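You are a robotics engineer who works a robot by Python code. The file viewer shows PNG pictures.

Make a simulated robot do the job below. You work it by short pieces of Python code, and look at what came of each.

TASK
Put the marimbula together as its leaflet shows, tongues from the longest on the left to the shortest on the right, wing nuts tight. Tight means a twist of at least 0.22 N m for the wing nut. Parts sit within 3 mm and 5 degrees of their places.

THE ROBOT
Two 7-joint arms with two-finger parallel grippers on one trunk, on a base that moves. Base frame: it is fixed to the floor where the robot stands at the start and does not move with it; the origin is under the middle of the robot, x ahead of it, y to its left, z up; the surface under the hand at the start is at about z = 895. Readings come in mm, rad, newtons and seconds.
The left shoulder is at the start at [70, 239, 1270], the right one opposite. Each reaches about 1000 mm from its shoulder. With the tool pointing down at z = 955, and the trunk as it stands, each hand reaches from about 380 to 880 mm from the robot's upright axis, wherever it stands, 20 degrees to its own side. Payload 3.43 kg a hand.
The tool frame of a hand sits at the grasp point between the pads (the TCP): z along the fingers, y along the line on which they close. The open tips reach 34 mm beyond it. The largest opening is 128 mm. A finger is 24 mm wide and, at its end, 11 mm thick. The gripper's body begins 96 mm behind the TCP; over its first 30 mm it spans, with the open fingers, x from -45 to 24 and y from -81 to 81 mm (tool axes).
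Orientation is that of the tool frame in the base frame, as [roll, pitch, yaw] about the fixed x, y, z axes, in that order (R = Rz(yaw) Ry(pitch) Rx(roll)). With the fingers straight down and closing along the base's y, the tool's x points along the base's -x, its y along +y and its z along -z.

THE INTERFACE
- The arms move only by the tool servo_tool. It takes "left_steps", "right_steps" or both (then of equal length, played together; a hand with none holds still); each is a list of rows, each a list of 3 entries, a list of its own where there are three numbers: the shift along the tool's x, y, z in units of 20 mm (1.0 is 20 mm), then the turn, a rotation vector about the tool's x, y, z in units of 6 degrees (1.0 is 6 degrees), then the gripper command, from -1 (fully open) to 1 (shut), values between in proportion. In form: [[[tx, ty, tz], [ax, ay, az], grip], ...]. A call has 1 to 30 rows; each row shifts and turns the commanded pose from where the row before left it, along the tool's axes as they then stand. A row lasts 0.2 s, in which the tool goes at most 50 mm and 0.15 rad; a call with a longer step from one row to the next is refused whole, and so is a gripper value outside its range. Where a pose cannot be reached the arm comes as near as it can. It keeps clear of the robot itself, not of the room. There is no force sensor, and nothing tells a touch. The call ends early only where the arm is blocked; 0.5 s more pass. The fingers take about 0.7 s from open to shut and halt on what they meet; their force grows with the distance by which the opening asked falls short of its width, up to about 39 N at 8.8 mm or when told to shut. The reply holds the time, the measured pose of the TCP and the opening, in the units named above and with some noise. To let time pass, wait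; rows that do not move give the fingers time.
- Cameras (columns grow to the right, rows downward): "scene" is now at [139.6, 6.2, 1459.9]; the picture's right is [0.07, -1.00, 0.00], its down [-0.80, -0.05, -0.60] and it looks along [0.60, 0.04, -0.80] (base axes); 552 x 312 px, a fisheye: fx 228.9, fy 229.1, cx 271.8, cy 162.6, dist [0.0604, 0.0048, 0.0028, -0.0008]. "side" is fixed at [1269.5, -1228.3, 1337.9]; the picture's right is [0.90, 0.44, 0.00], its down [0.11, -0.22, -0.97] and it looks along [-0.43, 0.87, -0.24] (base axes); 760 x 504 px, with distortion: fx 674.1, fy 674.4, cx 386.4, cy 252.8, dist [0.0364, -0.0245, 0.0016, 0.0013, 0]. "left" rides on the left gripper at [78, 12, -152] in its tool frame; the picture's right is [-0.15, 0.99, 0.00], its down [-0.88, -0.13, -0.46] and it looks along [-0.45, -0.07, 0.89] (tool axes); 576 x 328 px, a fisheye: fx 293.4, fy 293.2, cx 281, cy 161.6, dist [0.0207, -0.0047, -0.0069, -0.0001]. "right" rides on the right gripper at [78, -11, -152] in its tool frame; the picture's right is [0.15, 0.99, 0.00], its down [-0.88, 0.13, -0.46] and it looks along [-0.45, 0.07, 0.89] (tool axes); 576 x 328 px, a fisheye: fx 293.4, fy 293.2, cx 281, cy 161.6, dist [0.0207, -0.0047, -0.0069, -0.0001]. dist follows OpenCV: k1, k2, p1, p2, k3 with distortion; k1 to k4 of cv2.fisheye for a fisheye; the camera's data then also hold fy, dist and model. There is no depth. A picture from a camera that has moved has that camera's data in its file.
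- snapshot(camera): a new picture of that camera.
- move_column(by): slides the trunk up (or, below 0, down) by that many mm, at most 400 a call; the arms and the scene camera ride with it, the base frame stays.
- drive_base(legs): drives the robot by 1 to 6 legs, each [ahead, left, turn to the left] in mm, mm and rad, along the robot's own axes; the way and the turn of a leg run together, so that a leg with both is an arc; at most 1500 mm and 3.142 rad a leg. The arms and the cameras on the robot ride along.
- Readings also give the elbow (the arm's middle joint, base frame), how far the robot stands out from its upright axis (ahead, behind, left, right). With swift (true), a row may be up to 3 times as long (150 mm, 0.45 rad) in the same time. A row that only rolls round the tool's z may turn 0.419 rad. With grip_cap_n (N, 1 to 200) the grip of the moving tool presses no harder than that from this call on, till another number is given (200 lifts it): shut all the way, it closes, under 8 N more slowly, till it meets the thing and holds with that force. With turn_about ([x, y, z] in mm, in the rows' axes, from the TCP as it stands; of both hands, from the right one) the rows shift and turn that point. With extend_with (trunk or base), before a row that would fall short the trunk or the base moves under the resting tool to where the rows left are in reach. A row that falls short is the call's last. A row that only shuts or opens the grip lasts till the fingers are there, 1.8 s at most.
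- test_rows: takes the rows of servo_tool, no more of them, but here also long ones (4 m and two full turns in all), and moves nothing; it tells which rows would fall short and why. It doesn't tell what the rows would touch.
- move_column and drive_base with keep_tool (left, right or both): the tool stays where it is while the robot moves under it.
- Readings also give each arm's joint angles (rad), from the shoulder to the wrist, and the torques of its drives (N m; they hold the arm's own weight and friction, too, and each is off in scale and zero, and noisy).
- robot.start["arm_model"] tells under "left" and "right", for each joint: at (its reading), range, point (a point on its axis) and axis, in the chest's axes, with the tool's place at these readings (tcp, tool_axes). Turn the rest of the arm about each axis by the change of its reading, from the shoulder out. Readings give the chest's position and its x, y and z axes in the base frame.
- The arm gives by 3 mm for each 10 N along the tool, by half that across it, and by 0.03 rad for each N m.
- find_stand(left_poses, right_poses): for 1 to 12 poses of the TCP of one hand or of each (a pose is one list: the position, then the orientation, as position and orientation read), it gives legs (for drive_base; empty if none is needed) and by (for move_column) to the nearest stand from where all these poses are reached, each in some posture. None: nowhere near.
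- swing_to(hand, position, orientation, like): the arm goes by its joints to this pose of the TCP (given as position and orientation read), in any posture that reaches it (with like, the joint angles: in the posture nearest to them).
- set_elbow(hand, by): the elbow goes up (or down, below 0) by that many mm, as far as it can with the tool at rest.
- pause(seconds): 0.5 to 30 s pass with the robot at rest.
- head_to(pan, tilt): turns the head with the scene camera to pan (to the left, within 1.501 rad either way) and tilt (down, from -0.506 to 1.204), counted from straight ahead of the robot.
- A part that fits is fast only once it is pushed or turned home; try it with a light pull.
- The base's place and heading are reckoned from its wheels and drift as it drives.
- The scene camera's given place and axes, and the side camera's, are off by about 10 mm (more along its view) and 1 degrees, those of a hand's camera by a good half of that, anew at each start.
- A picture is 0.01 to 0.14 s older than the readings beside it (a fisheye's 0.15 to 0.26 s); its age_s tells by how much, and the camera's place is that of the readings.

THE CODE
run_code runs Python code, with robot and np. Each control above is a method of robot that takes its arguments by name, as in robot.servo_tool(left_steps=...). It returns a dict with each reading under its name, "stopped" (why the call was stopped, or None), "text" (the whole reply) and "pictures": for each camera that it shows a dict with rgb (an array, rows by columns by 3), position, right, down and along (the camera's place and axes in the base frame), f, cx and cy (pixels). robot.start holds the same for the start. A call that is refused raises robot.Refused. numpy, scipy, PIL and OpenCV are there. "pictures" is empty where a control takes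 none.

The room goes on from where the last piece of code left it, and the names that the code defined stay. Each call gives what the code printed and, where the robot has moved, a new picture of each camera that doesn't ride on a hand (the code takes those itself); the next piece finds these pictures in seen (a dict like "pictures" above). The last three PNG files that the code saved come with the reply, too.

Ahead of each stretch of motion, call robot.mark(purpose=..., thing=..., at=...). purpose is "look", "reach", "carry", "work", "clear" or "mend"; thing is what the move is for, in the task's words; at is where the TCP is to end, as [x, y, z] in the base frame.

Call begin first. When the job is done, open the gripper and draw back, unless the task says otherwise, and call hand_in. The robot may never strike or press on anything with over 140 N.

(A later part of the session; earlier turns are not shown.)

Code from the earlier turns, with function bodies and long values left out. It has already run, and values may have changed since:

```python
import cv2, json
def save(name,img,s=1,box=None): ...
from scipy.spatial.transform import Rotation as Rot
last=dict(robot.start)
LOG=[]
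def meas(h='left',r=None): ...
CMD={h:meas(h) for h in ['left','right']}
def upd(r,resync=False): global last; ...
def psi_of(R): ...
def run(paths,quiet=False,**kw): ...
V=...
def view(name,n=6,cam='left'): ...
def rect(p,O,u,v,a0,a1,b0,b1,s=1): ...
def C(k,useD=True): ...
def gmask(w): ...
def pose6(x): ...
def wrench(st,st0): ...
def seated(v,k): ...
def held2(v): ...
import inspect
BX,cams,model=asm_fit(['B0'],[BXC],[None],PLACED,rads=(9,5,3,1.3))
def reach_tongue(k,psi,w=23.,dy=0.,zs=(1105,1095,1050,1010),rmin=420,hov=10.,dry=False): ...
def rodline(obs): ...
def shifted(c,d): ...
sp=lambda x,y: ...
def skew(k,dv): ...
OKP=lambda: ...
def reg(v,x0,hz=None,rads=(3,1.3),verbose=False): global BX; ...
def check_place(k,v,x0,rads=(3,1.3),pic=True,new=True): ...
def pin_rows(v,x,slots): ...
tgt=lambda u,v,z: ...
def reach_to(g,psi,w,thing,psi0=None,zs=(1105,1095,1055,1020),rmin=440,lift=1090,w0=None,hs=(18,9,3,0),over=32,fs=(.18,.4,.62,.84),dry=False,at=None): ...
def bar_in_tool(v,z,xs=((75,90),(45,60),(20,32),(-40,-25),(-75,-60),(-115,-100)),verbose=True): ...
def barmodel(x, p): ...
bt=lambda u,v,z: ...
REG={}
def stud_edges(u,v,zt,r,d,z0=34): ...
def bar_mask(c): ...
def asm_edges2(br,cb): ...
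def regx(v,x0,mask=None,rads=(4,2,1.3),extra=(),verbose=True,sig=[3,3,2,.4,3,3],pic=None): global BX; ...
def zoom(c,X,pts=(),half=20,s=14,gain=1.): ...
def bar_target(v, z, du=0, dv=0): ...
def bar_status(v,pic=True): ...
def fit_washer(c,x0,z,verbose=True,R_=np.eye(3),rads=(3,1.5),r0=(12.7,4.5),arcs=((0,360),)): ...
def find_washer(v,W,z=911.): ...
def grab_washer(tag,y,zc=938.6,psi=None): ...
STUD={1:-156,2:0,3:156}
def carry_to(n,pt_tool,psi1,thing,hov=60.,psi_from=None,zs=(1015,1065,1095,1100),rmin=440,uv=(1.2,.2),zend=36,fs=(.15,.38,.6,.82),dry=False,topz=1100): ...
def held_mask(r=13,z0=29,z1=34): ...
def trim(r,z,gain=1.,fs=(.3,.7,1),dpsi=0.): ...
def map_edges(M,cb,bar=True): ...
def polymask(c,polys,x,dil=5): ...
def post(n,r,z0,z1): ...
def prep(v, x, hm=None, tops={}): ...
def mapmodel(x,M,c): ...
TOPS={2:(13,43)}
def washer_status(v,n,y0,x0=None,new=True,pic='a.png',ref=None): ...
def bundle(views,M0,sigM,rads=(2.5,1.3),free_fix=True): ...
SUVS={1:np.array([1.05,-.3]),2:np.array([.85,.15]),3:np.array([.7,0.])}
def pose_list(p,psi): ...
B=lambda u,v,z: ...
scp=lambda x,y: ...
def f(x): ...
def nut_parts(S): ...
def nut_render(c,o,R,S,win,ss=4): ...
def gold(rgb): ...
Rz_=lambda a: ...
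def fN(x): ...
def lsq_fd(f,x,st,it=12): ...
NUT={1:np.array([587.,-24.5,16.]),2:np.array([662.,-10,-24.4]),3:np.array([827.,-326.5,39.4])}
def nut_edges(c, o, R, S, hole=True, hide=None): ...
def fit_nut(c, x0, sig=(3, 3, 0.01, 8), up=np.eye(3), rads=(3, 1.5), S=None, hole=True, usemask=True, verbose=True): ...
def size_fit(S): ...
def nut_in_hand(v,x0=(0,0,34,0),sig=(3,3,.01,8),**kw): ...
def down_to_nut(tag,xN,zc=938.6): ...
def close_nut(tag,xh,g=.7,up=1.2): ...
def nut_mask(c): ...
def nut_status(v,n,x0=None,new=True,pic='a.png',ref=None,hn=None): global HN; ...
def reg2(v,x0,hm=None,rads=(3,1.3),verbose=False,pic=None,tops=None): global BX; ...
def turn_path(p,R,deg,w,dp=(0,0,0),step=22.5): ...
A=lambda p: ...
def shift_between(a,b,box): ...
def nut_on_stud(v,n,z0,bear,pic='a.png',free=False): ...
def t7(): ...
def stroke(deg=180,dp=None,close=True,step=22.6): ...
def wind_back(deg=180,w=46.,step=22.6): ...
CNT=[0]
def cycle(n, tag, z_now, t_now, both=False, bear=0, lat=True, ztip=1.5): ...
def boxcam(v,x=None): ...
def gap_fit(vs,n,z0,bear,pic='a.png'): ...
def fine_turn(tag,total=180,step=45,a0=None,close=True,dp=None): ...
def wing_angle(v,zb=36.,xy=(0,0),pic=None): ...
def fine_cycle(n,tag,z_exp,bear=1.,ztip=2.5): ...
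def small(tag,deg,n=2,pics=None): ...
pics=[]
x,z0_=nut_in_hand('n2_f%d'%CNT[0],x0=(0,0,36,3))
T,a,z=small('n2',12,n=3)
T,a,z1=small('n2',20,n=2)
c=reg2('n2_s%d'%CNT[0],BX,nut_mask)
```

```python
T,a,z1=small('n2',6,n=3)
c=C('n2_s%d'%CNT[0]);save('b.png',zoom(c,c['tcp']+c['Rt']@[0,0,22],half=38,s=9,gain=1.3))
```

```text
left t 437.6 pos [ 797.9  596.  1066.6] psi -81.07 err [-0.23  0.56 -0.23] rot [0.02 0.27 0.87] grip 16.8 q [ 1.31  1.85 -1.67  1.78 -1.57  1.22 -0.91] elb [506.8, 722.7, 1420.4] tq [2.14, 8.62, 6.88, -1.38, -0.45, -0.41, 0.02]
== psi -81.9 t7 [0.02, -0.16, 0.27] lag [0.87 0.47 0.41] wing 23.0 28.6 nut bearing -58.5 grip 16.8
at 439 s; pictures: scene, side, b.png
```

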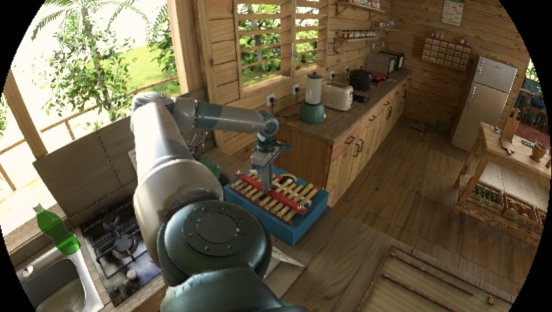

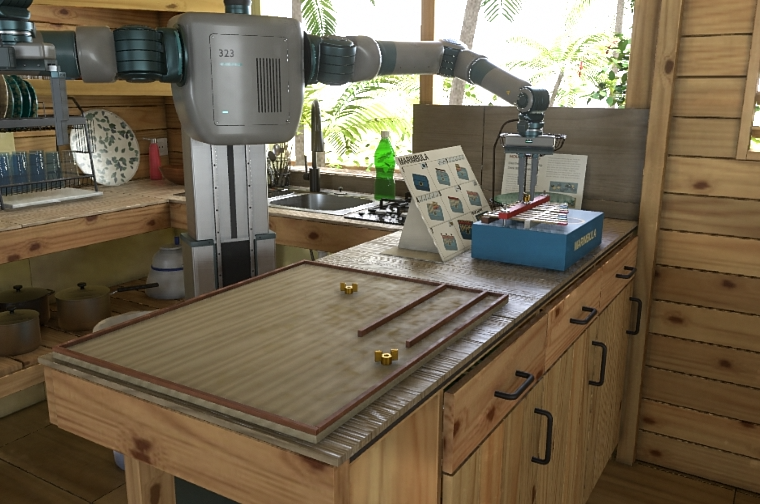

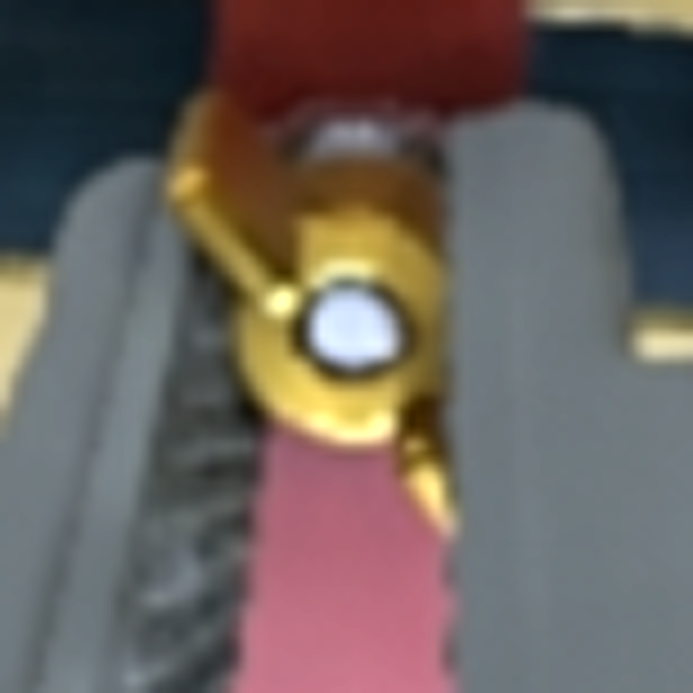

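```python
T,a,z1=small('n2',8,n=5)
c=C('n2_s%d'%CNT[0]);save('b.png',zoom(c,c['tcp']+c['Rt']@[0,0,22],half=38,s=9,gain=1.3))
tq=np.array([l['left_joint torques'][6] for l in LOG if l['time_s']<370]);print('free t7 mean %.3f sd %.3f n %d'%(tq.mean(),tq.std(),len(tq)))
```

```text
left t 439.5 pos [ 797.9  596.  1066.6] psi -88.81 err [-0.23  0.56 -0.23] rot [0.11 0.21 1.13] grip 16.8 q [ 1.36  1.85 -1.71  1.78 -1.58  1.23 -1.04] elb [505.8, 723.7, 1416.3] tq [2.93, 4.96, 6.59, -2.0, -0.21, -0.35, -0.2]
== psi -89.9 t7 [-0.2, -0.16, 0.2, 0.13, 0.17] lag [1.13 0.67 0.62 0.62 0.56] wing 23.0 27.3 nut bearing -66.4 grip 16.8
free t7 mean 0.380 sd 0.073 n 152
at 442 s; pictures: scene, side, b.png
```

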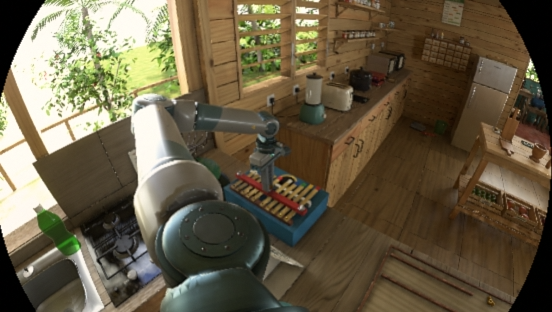

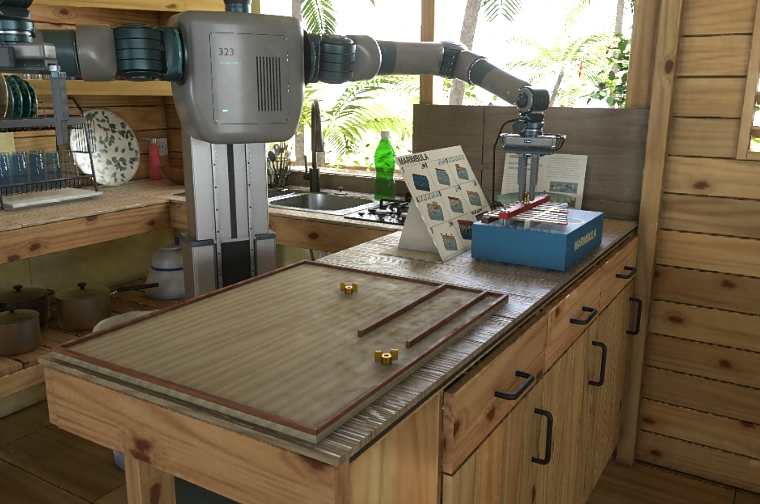

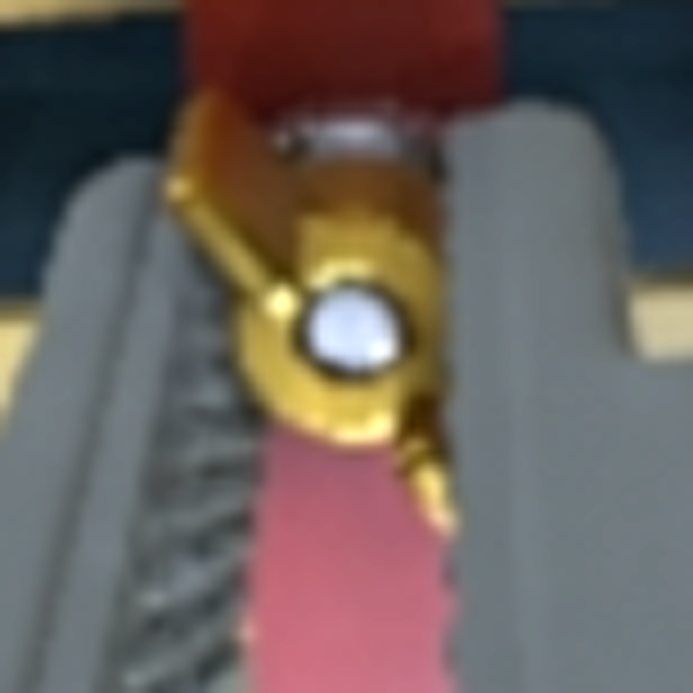

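```python
p,R=CMD['left'];robot.mark(purpose='clear',thing='wing nut',at=[float(a) for a in p+[0,0,40]])
R1=R@Rot.from_euler('z',-1,degrees=True).as_matrix()
run({'left':[(p,R1,46.),(p,R1,46.)]});view('n2end',n=8);xo,t=nut_on_stud('n2end',2,43.,-53);TOPS[2]=(20,65)
N=NUT[1]
if reach_to([N[0]-1,N[1]-.5,960],N[2],38,'wing nut',zs=(1100,1085,1050,1018),lift=1104,at=[N[0],N[1],940],hs=(18,9,3,0,0)):
    view('n10',n=8);c=C('n10');c['mask']=gmask(38);xN,X=fit_nut(c,[N[0]-1,N[1]-.5,906.7,N[2]],rads=(5,3,1.5));save('b.png',zoom(c,xN[:3]+[0,0,12],[(X,(0,255,255))],half=45,s=8))
```

```text
left t 442.3 pos [ 798.4  595.6 1066.2] psi -88.92 err [ 0.27  0.16 -0.63] rot [0.22 0.16 0.02] grip 45.5 q [ 1.36  1.85 -1.71  1.78 -1.59  1.23 -1.04] elb [506.3, 723.8, 1416.3] tq [1.88, 5.65, 8.41, -1.04, -0.05, -0.07, 0.41]
nut [  0.96   0.16  39.96 -55.22] n 71 med 0.37
 box [796.34 596.06 987.77  -4.8    3.47  -1.78] tips du,dv,z [ 1.21 -0.16 44.43] hand bearing -84.1
20 every row is in reach
left t 447.7 pos [585.9 -25.6 961.6] psi 16.16 err [-0.1 -0.6  1.6] rot [-0.16  0.01  0.16] grip 38.4 q [ 1.13  0.51 -1.62  2.02 -2.03  1.5   2.41] elb [737.8, 278.8, 1233.0] tq [22.41, 3.02, 5.29, 3.14, 0.11, -0.05, 0.3]
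nut [585.74 -26.66 906.7   15.52] n 63 med 0.27
at 448 s; pictures: scene, side, a.png, b.png
```

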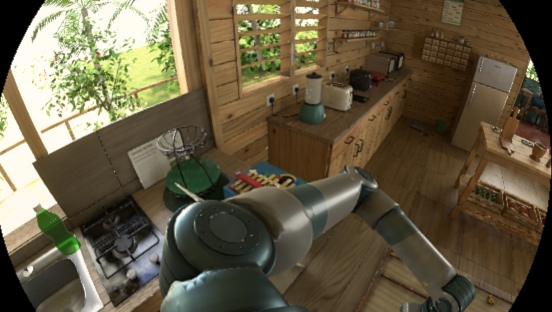

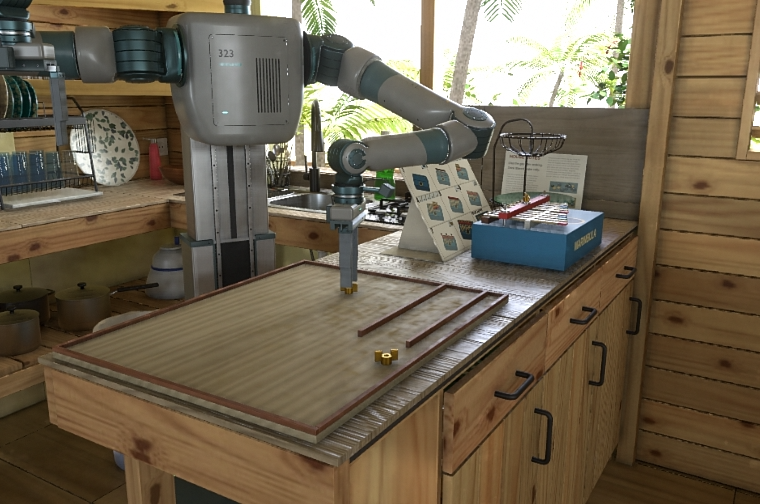

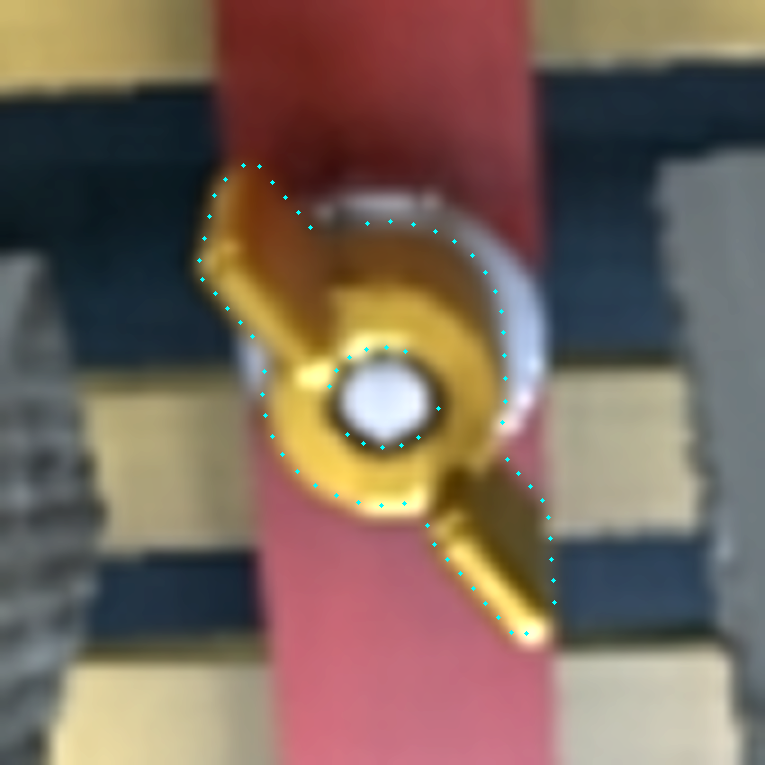

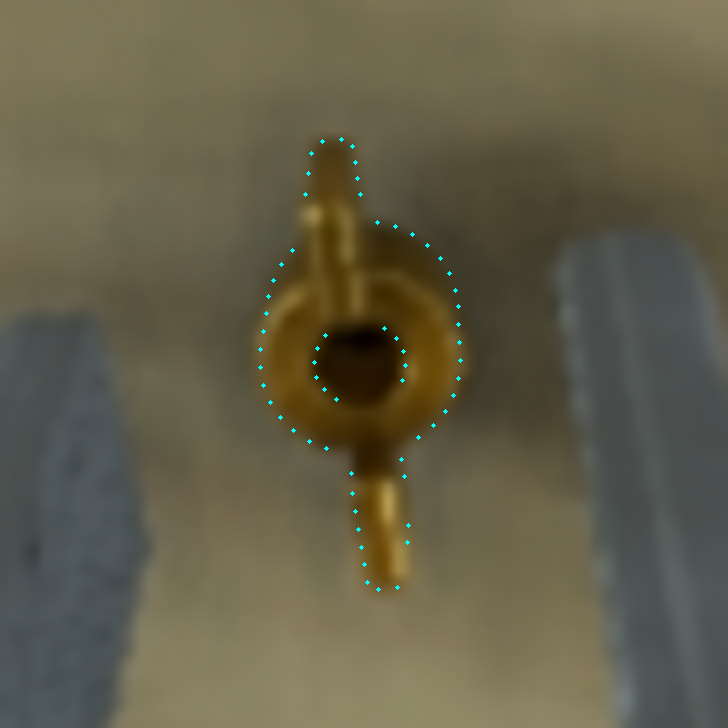

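```python
xh,z2=down_to_nut('n1',xN);HN=close_nut('n1',xh);save('b.png',z2)
```

```text
[ -0.16  -1.06 -21.84]
left t 449.1 pos [587.7 -25.2 939.8] psi 15.41 err [1.78 1.03 1.2 ] rot [0.07 0.   0.03] grip 27.8 q [ 1.1   0.5  -1.63  1.98 -2.06  1.48  2.38] elb [734.0, 278.4, 1224.0] tq [20.19, 1.88, 5.62, 1.92, 0.01, 0.0, 0.34]
[ 0.91 -3.07 -2.65  0.67  0.12  0.05]
nut [-1.12  0.54 34.    0.26] n 70 med 0.23
left t 450.0 pos [587.7 -25.7 939.9] psi 15.41 err [2.54 0.74 0.1 ] rot [0.12 0.02 0.03] grip 16.2 q [ 1.11  0.5  -1.63  1.98 -2.06  1.48  2.38] elb [731.7, 277.1, 1223.5] tq [20.71, 1.48, 5.44, 1.53, 0.11, -0.4, 0.37]
nut [-1.15  0.48 34.    0.3 ] n 30 med 0.22
[ 1.23 -4.67 -4.04  0.76  0.46  0.08]
at 450 s; pictures: scene, side, a.png, b.png
```

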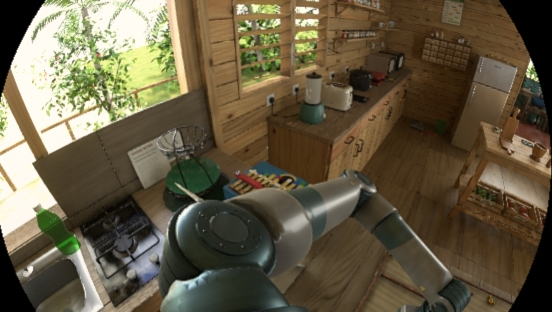

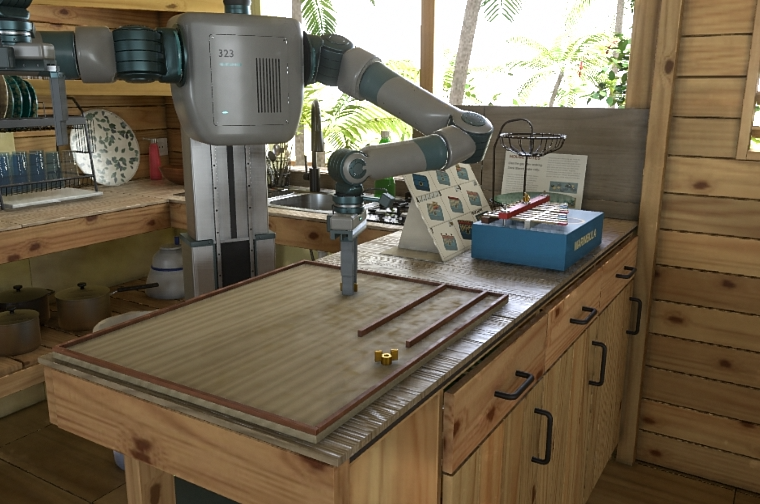

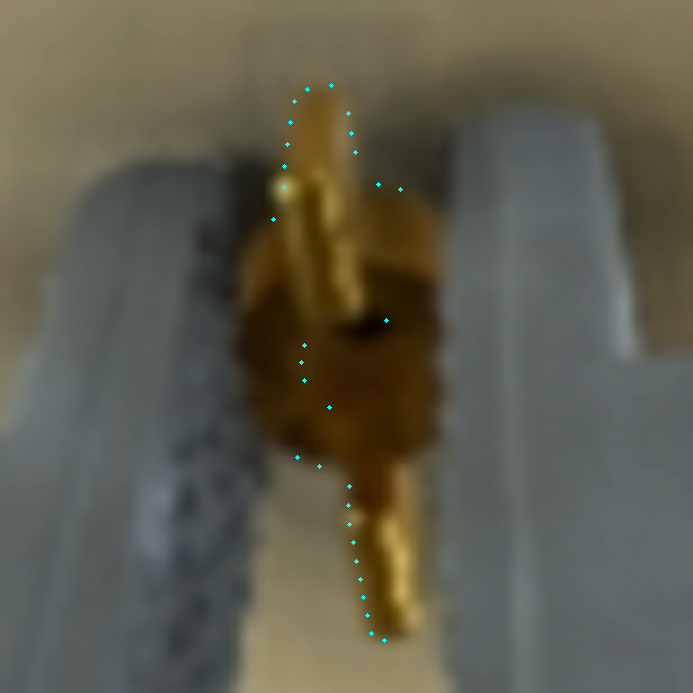

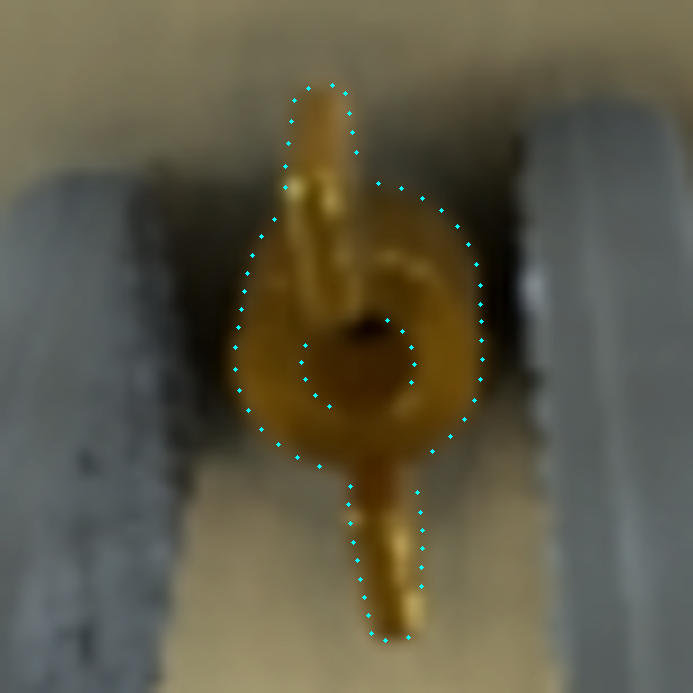

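```python
HN=np.array([-1.15,.25,34,0.])
src=inspect.getsource(carry_to).replace('(13,7,3,1,0)','(13,7,3,1,0,0)');exec(src)
BXC=[796.5,595.5,987.4,-4.95,0,0]
if carry_to(3,HN[:3],50.,'wing nut',hov=62,zs=(1020,1080,1108,1110),rmin=440,zend=42,uv=(.7,0),topz=1106):
    r,x=nut_status('n13',3,x0=BXC)
```

```text
24 every row is in reach
left t 456.5 pos [ 812.2  753.2 1084.2] psi 49.90 err [0.99 1.3  0.8 ] rot [ 0.18  0.12 -0.1 ] grip 16.2 q [ 1.31  1.89 -1.68  1.36 -1.41  1.24  0.9 ] elb [492.1, 730.3, 1428.1] tq [0.03, 9.78, 7.47, -2.54, -0.04, 0.04, 0.31]
nut [-1.13 -0.37 34.    1.03] n 35 med 0.43
 box [796.97 594.24 988.49  -4.95  -0.09   0.13] 
 nut bottom du,dv,z [ 0.23  2.69 61.72] t7 0.31
at 457 s; pictures: scene, side, c.png, a.png
```

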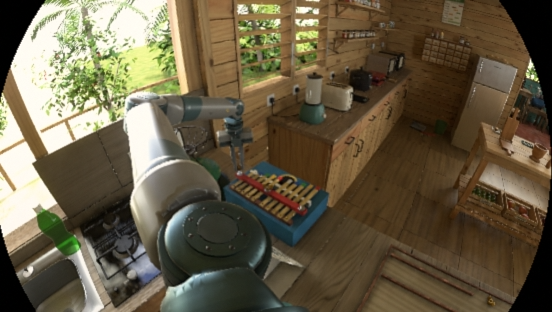

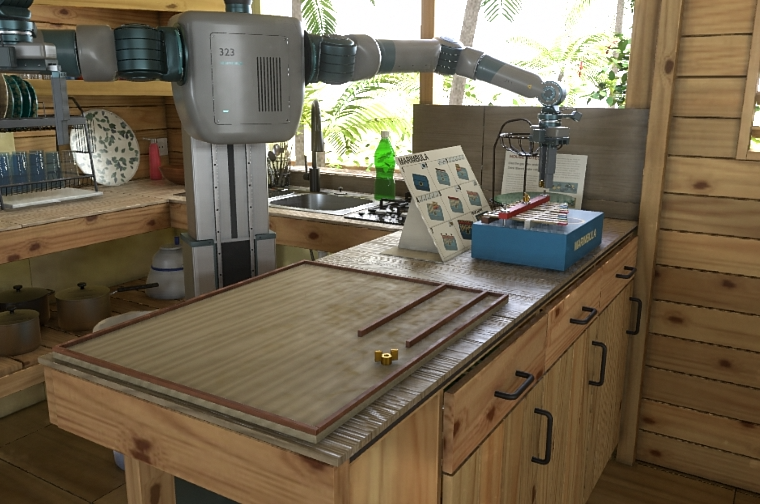

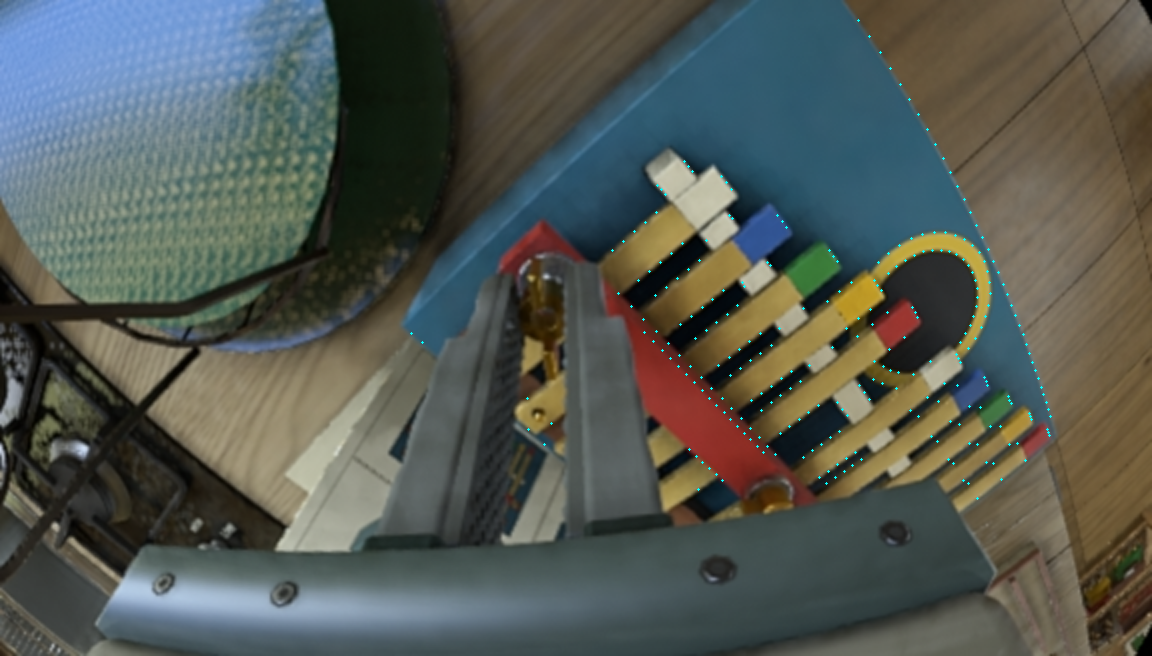

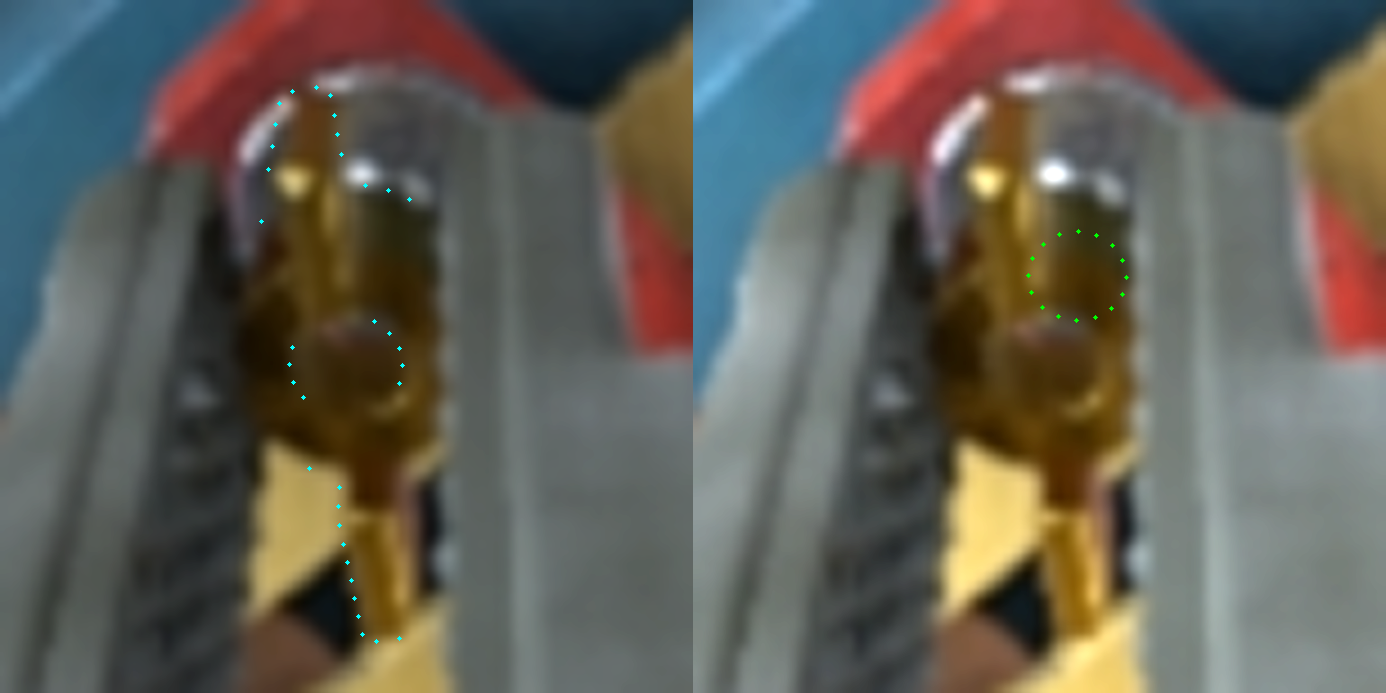

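```python
trim(r,56.0,gain=.65,fs=(.3,.7,1,1));r,x=nut_status('n14',3,ref='n13')
```

```text
left t 457.5 pos [ 810.1  751.4 1078.4] psi 50.02 err [-1.06  1.08  0.5 ] rot [0.15 0.1  0.03] grip 16.2 q [ 1.31  1.89 -1.7   1.37 -1.41  1.22  0.9 ] elb [493.5, 725.5, 1427.2] tq [0.08, 10.96, 6.33, -2.53, 0.16, -0.28, 0.28]
nut [-1.08 -0.21 34.   -0.12] n 36 med 0.38
 box [796.37 595.39 986.69  -4.83   0.29   0.13] 
 nut bottom du,dv,z [-0.7  -0.36 57.67] t7 0.28 ('F', array([-1.01,  0.93, -3.72, -0.44, -0.54, -0.03]))
at 458 s; pictures: scene, side, a.png
```

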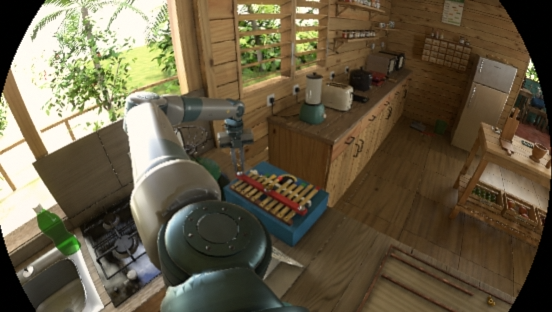

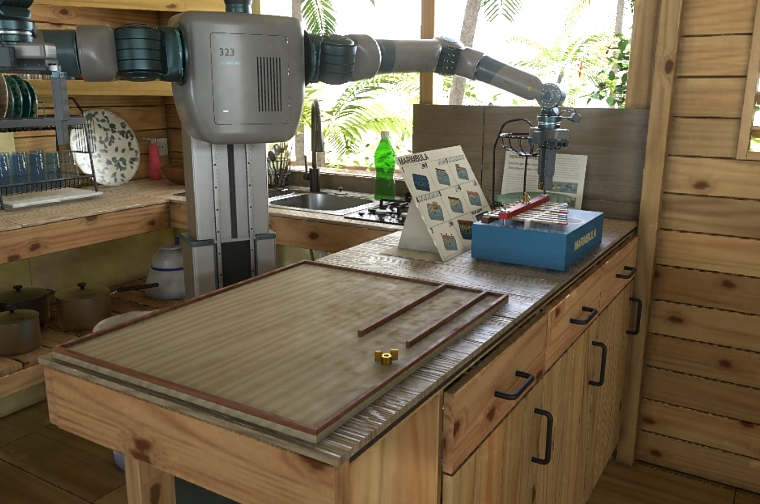

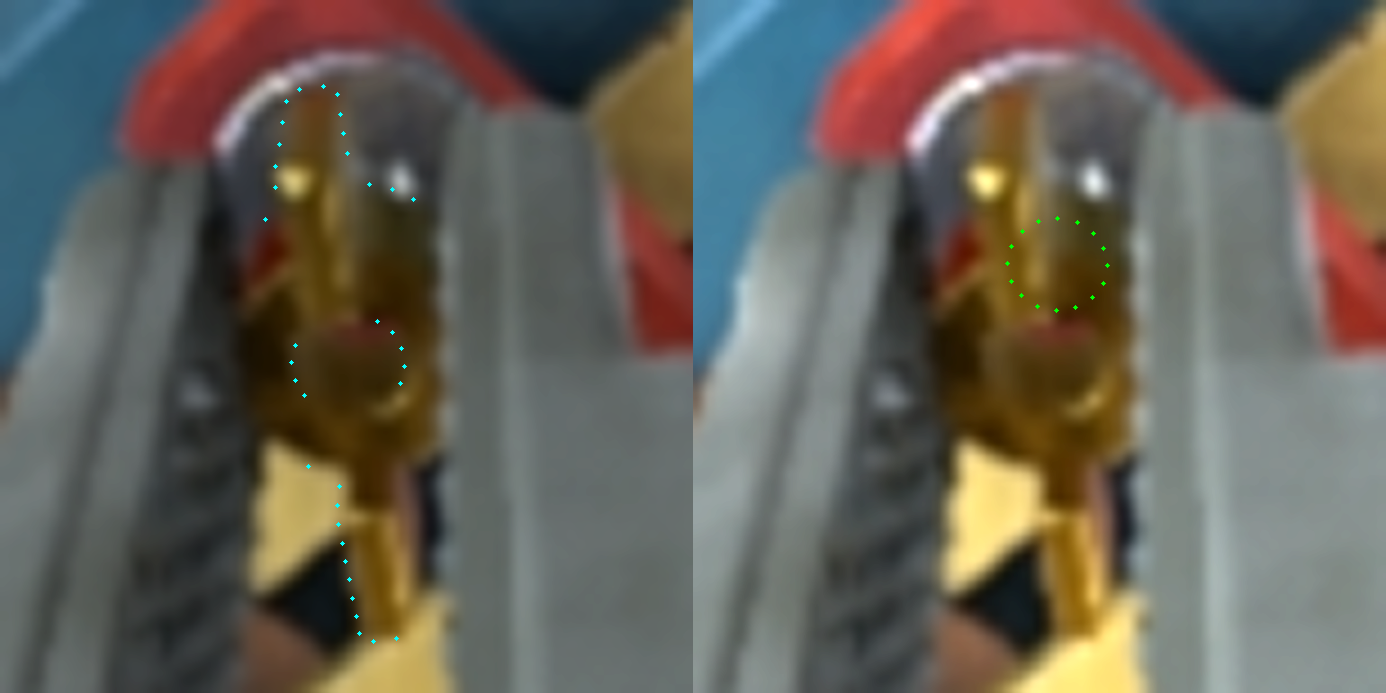

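```python
def about_nut(segs,hold=1,step=8.3):
    # segs: (degrees clockwise, shift of the nut in box axes, rows)
    p,R=CMD['left'];o,Rb=pose6([*BX[:4],0,0]);c=p+R@HN[:3];path=[]
    for deg,d,n in segs:
        n=max(n,int(np.ceil(abs(deg)/step)))
        for i in range(n):
            R=R@Rot.from_euler('z',deg/n,degrees=True).as_matrix();c=c+Rb@np.array(d,float)/n;path.append((c-R@HN[:3],R,0))
    run({'left':path+[path[-1]]*hold})
robot.mark(purpose='work',thing='wing nut',at=[float(a) for a in CMD['left'][0]-[0,0,14]])
about_nut([(0,(.5,.2,-2),1),(30,(0,0,-4.5),4)]);r,x=nut_status('n15',3,ref='n13')
```

```text
left t 459.2 pos [ 812.9  751.3 1071.9] psi 20.05 err [0.78 1.24 0.5 ] rot [ 0.05 -0.11  0.07] grip 16.2 q [ 1.3   1.89 -1.7   1.37 -1.4   1.2   0.38] elb [492.2, 728.4, 1424.3] tq [0.22, 9.68, 6.73, -1.42, 0.49, 0.03, 0.45]
nut [-1.27  0.02 34.   -0.06] n 32 med 0.42
 box [797.51 595.84 987.56  -5.19   1.75   0.37] 
 nut bottom du,dv,z [-0.34 -0.37 50.06] t7 0.45 ('F', array([-1.67, -2.38, -2.31,  0.04, -0.38,  0.14]))
at 459 s; pictures: scene, side, a.png
```

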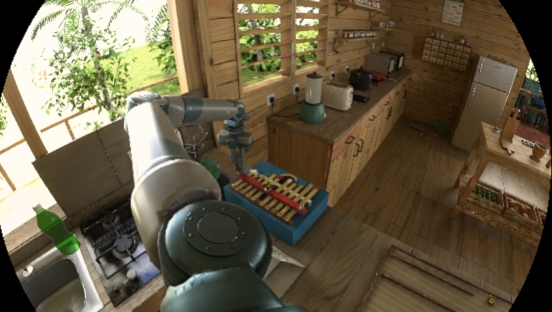

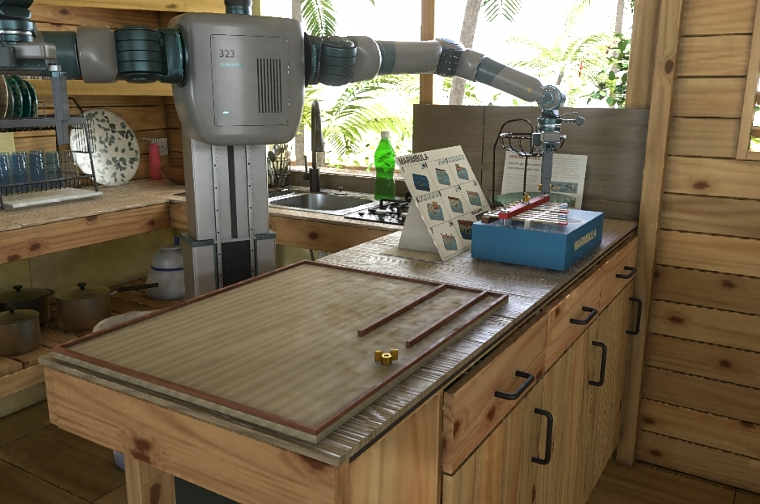

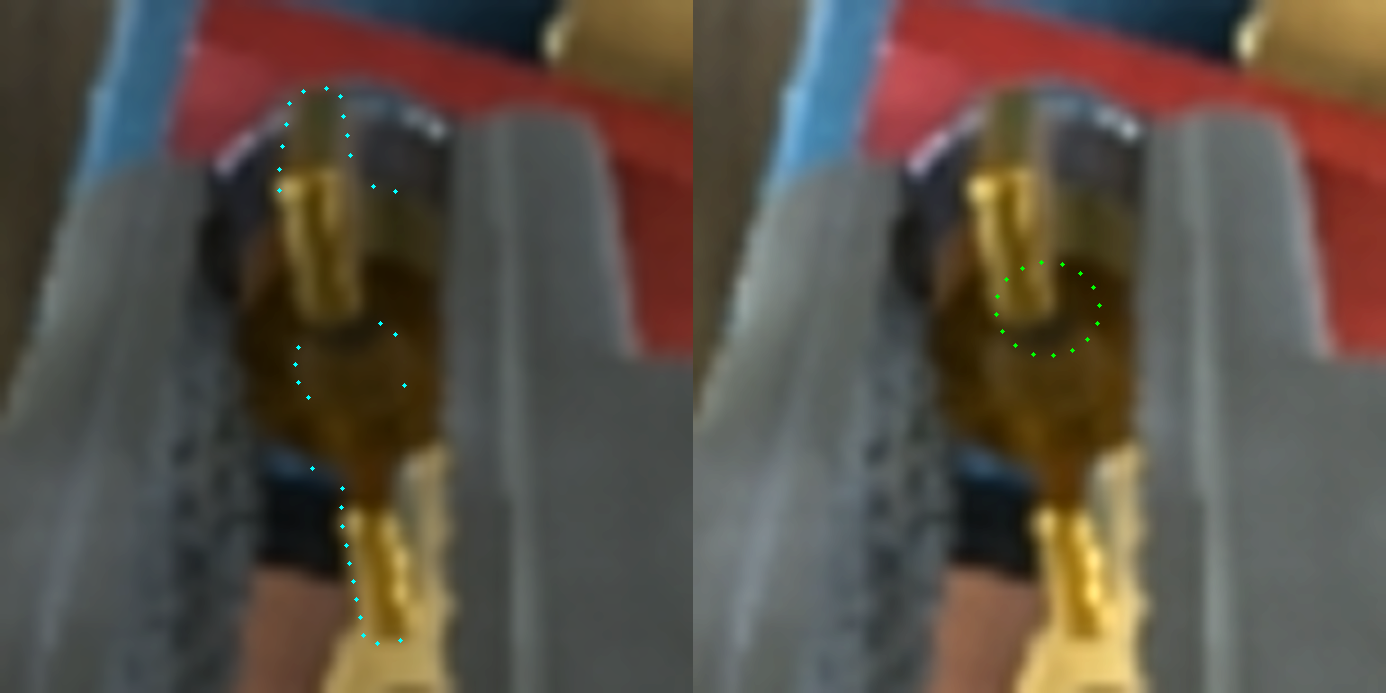

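```python
about_nut([(16,(0,0,-4.8),3),(164,(0,0,0),1)],hold=0);print('t7',t7(),wrench(last,V['n13']['state']))
p,R=CMD['left'];c_=p+R@HN[:3];p1=np.r_[c_[:2],p[2]+3.]
a=[(p,R,46.)]+turn_path(p,R,8,46.,p1-p,step=8.4);b=turn_path(a[-1][0],a[-1][1],172,46.,step=21.6)
run({'left':a+b+[b[-1]]});view('n1a',n=8);BX[3]=-5;xo,t=nut_on_stud('n1a',3,47.5,25);HIST=[xo[2]]
```

```text
left t 464.4 pos [ 808.7  751.1 1069.1] psi -159.86 err [-1.43  2.3   2.5 ] rot [ 0.1  -0.09  0.16] grip 16.2 q [ 1.41  1.89 -1.77  1.37 -1.45  1.24 -2.75] elb [487.8, 728.9, 1413.4] tq [-0.92, 3.06, 5.34, 0.07, 0.67, 0.52, 0.32]
t7 0.32 [ 2.53 -6.12 -7.56  0.7   1.07  0.01]
left t 467.4 pos [ 810.8  748.7 1070.8] psi 20.00 err [-0.31 -0.75  1.2 ] rot [-0.21  0.4   0.01] grip 46.2 q [ 1.32  1.88 -1.73  1.36 -1.4   1.2   0.38] elb [495.0, 726.4, 1425.8] tq [-0.42, 9.0, 6.96, -1.61, -0.01, -0.21, 0.42]
nut [ -0.21 156.14  45.41  23.48] n 65 med 0.28
 box [798.43 593.93 988.66  -4.44   0.38   2.97] tips du,dv,z [-0.74 -0.85 48.08] hand bearing 24.4
at 467 s; pictures: scene, side, a.png
```

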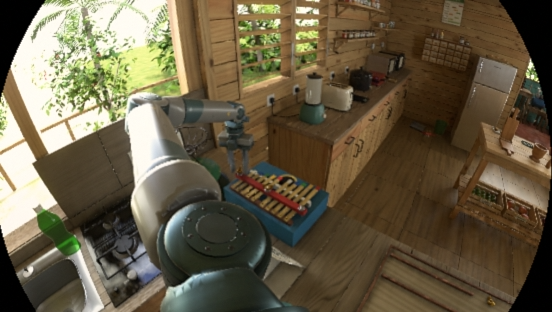

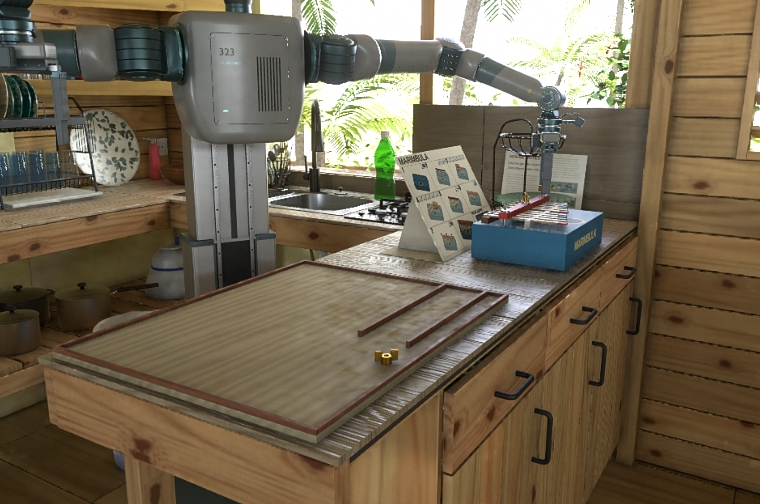

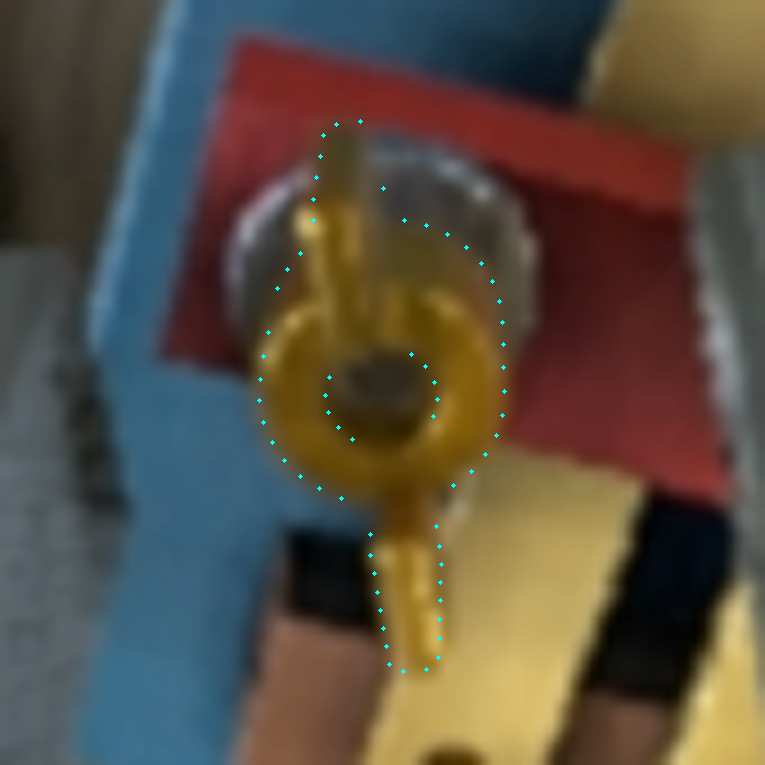

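```python
def nut_on_stud(v,n,z0,bear,pic='a.png',reg=True):
    if reg: reg2(v,BX,nut_mask)
    c=C(v);o,Rb=pose6(REG[v]);Rt=Rb.T@c['Rt'];hb=psi_of(Rt);Q=Rz_(hb);s=np.array([SUVS[n][0],STUD[n]+SUVS[n][1],0]);cc=boxcam(v)
    cc['position']=Q.T@(cc['position']-s)
    for kk in('right','down','along'): cc[kk]=Q.T@cc[kk]
    x,X=fit_nut(cc,[0,0,z0,bear-hb],sig=(.004,.5,3,8),rads=(3,2,1.5),verbose=False);t=Rb.T@(c['tcp']+c['Rt']@[0,0,34]-o)-s
    if pic: save(pic,zoom(cc,x[:3]+[0,0,10],[(X,(0,255,255))],half=42,s=9,gain=1.3))
    LASTFIT[v]=(cc,x.copy());x[3]+=hb;print(' nut side %.2f z %.2f bearing %.1f'%tuple(x[1:]),'| tips du,dv,z',t,'hand bearing %.1f'%hb)
    return x,t
LASTFIT={}
for v,z in[('n2a',47.4),('n2c',46.8),('n2_2',45.5),('n2_4',44.2),('n2_5',43.7)]: nut_on_stud(v,2,z,1,pic=None,reg=False)
xo,t=nut_on_stud('n1a',3,47.5,24,pic=None,reg=False);HIST=[xo[2]]
def holepic(v):
    cc,x=LASTFIT[v];o_=rect(cc,x[:3]+[0,0,12.66],np.array([0,-1.,0]),np.array([1.,0,0]),-13,13,-13,26,10);o_=np.clip(o_*1.6,0,255).astype(np.uint8);cv2.putText(o_,v,(3,14),0,.5,(255,255,0),1);return o_
save('a.png',np.hstack([holepic(v) for v in['n1a','n2a','n2c','n2_2','n2_4','n2_5']]))
```

```text
nut side -0.46 z 47.41 bearing -0.9 | tips du,dv,z [ 1.45  0.13 47.02] hand bearing -0.2
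 nut side -0.45 z 46.86 bearing 0.5 | tips du,dv,z [-0.08 -1.36 47.84] hand bearing -0.1
 nut side -0.41 z 45.47 bearing 1.1 | tips du,dv,z [ 0.89  0.04 47.82] hand bearing -0.5
 nut side -0.35 z 44.19 bearing 1.5 | tips du,dv,z [ 0.45  0.65 47.23] hand bearing -0.1
 nut side -0.42 z 43.94 bearing 0.6 | tips du,dv,z [-0.33  0.08 45.74] hand bearing 19.3
 nut side 0.31 z 47.04 bearing 23.4 | tips du,dv,z [-0.74 -0.85 48.08] hand bearing 24.4
at 467 s; pictures: a.png
```

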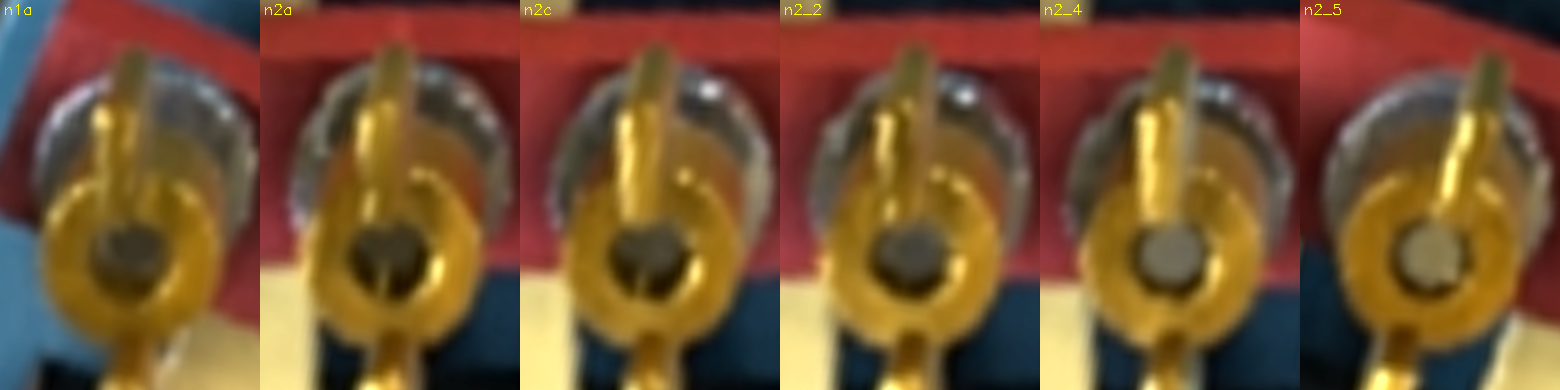

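```python
for i in range(5):
    xo,t,T,v=cycle(3,'n1',xo[2],t,bear=24.5,ztip=2.);HIST.append(xo[2])
    if T<.12 or abs(xo[3]-24.5)>6 or xo[2]<43.7: break
print(np.round(HIST,2));save('b.png',np.hstack([holepic(w) for w in[v,'n2_2','n2_4','n2_5']]))
```

```text
left t 470.1 pos [ 811.1  752.1 1070.7] psi -160.08 err [-0.01  2.65  1.1 ] rot [ 0.17  0.05 -0.07] grip 16.1 q [ 1.45  1.89 -1.79  1.36 -1.46  1.25 -2.75] elb [486.4, 733.9, 1410.1] tq [0.8, 4.25, 7.02, -0.66, 0.4, 0.03, 0.35]
left t 472.8 pos [ 811.1  750.6 1070.3] psi 19.82 err [-0.01  1.15  0.7 ] rot [-0.42  0.14 -0.16] grip 46.2 q [ 1.31  1.89 -1.71  1.36 -1.4   1.21  0.37] elb [493.7, 727.0, 1420.4] tq [0.11, 10.33, 6.78, -2.11, -0.04, -0.13, 0.44]
 nut side 0.31 z 46.60 bearing 22.8 | tips du,dv,z [-0.05 -0.41 48.42] hand bearing 24.4
== t7 0.35 z 46.60 bearing 22.8
left t 475.5 pos [ 811.4  750.6 1069.7] psi -160.20 err [0.29 1.15 0.1 ] rot [ 0.23 -0.11 -0.19] grip 16.1 q [ 1.44  1.89 -1.78  1.37 -1.46  1.25 -2.75] elb [486.8, 729.3, 1407.7] tq [1.16, 2.38, 6.63, -0.32, 0.67, 0.07, 0.42]
left t 478.3 pos [ 810.4  749.  1070. ] psi 20.11 err [-0.71 -0.45  0.4 ] rot [0.04 0.25 0.12] grip 46.0 q [ 1.34  1.89 -1.74  1.36 -1.41  1.21  0.39] elb [490.6, 726.7, 1420.8] tq [1.21, 8.5, 6.81, -2.7, -0.09, -0.04, 0.41]
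 nut side 0.28 z 45.81 bearing 24.1 | tips du,dv,z [-0.4  -1.23 48.97] hand bearing 24.4
== t7 0.42 z 45.81 bearing 24.1
left t 481.1 pos [ 810.3  751.4 1069.9] psi -159.97 err [-0.86  1.34  0.3 ] rot [ 0.05 -0.11  0.04] grip 16.1 q [ 1.45  1.89 -1.79  1.37 -1.46  1.25 -2.75] elb [487.8, 729.2, 1410.2] tq [1.42, 4.16, 6.85, -1.06, 0.26, -0.51, 0.35]
left t 483.8 pos [ 811.4  749.1 1069.2] psi 19.88 err [ 0.24 -0.96 -0.4 ] rot [-0.23  0.27 -0.11] grip 46.1 q [ 1.35  1.88 -1.75  1.36 -1.42  1.21  0.38] elb [495.0, 729.1, 1419.9] tq [0.64, 8.97, 6.68, -2.04, 0.12, -0.07, 0.34]
 nut side 0.32 z 45.16 bearing 24.1 | tips du,dv,z [-0.01 -0.59 48.02] hand bearing 24.3
== t7 0.35 z 45.16 bearing 24.1
left t 486.5 pos [ 809.6  751.2 1069.3] psi -159.80 err [-1.56  1.14 -0.3 ] rot [0.15 0.11 0.21] grip 16.5 q [ 1.43  1.89 -1.77  1.37 -1.46  1.25 -2.75] elb [486.6, 728.7, 1409.9] tq [0.26, 4.68, 7.13, -1.07, 0.35, -0.39, 0.28]
left t 489.7 pos [ 809.9  750.7 1070.5] psi 20.05 err [-1.26  0.64  0.9 ] rot [0.06 0.01 0.07] grip 46.2 q [ 1.32  1.89 -1.73  1.37 -1.41  1.21  0.38] elb [492.0, 730.1, 1422.0] tq [-0.1, 9.92, 7.16, -2.02, 0.09, -0.17, 0.49]
 nut side 0.39 z 44.19 bearing 23.9 | tips du,dv,z [-0.19  0.03 48.23] hand bearing 24.4
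== t7 0.28 z 44.19 bearing 23.9
left t 492.5 pos [ 810.5  750.7 1069.7] psi -160.08 err [-0.66  0.64  1.52] rot [ 0.08 -0.04 -0.07] grip 16.4 q [ 1.43  1.89 -1.77  1.36 -1.45  1.25 -2.76] elb [490.2, 731.2, 1413.6] tq [-0.84, 5.11, 5.1, -1.28, 0.12, 0.1, 0.37]
left t 495.2 pos [ 810.5  749.9 1067.3] psi 19.94 err [-0.66 -0.16 -0.88] rot [-0.26  0.2  -0.05] grip 46.2 q [ 1.33  1.88 -1.74  1.36 -1.4   1.21  0.38] elb [491.5, 726.7, 1424.1] tq [-0.39, 8.81, 5.8, -2.44, 0.16, -0.01, 0.42]
 nut side 0.39 z 44.01 bearing 24.2 | tips du,dv,z [ 0.12 -0.53 45.5 ] hand bearing 24.3
== t7 0.37 z 44.01 bearing 24.2
[47.04 46.6  45.81 45.16 44.19 44.01]
at 495 s; pictures: scene, side, a.png, b.png
```

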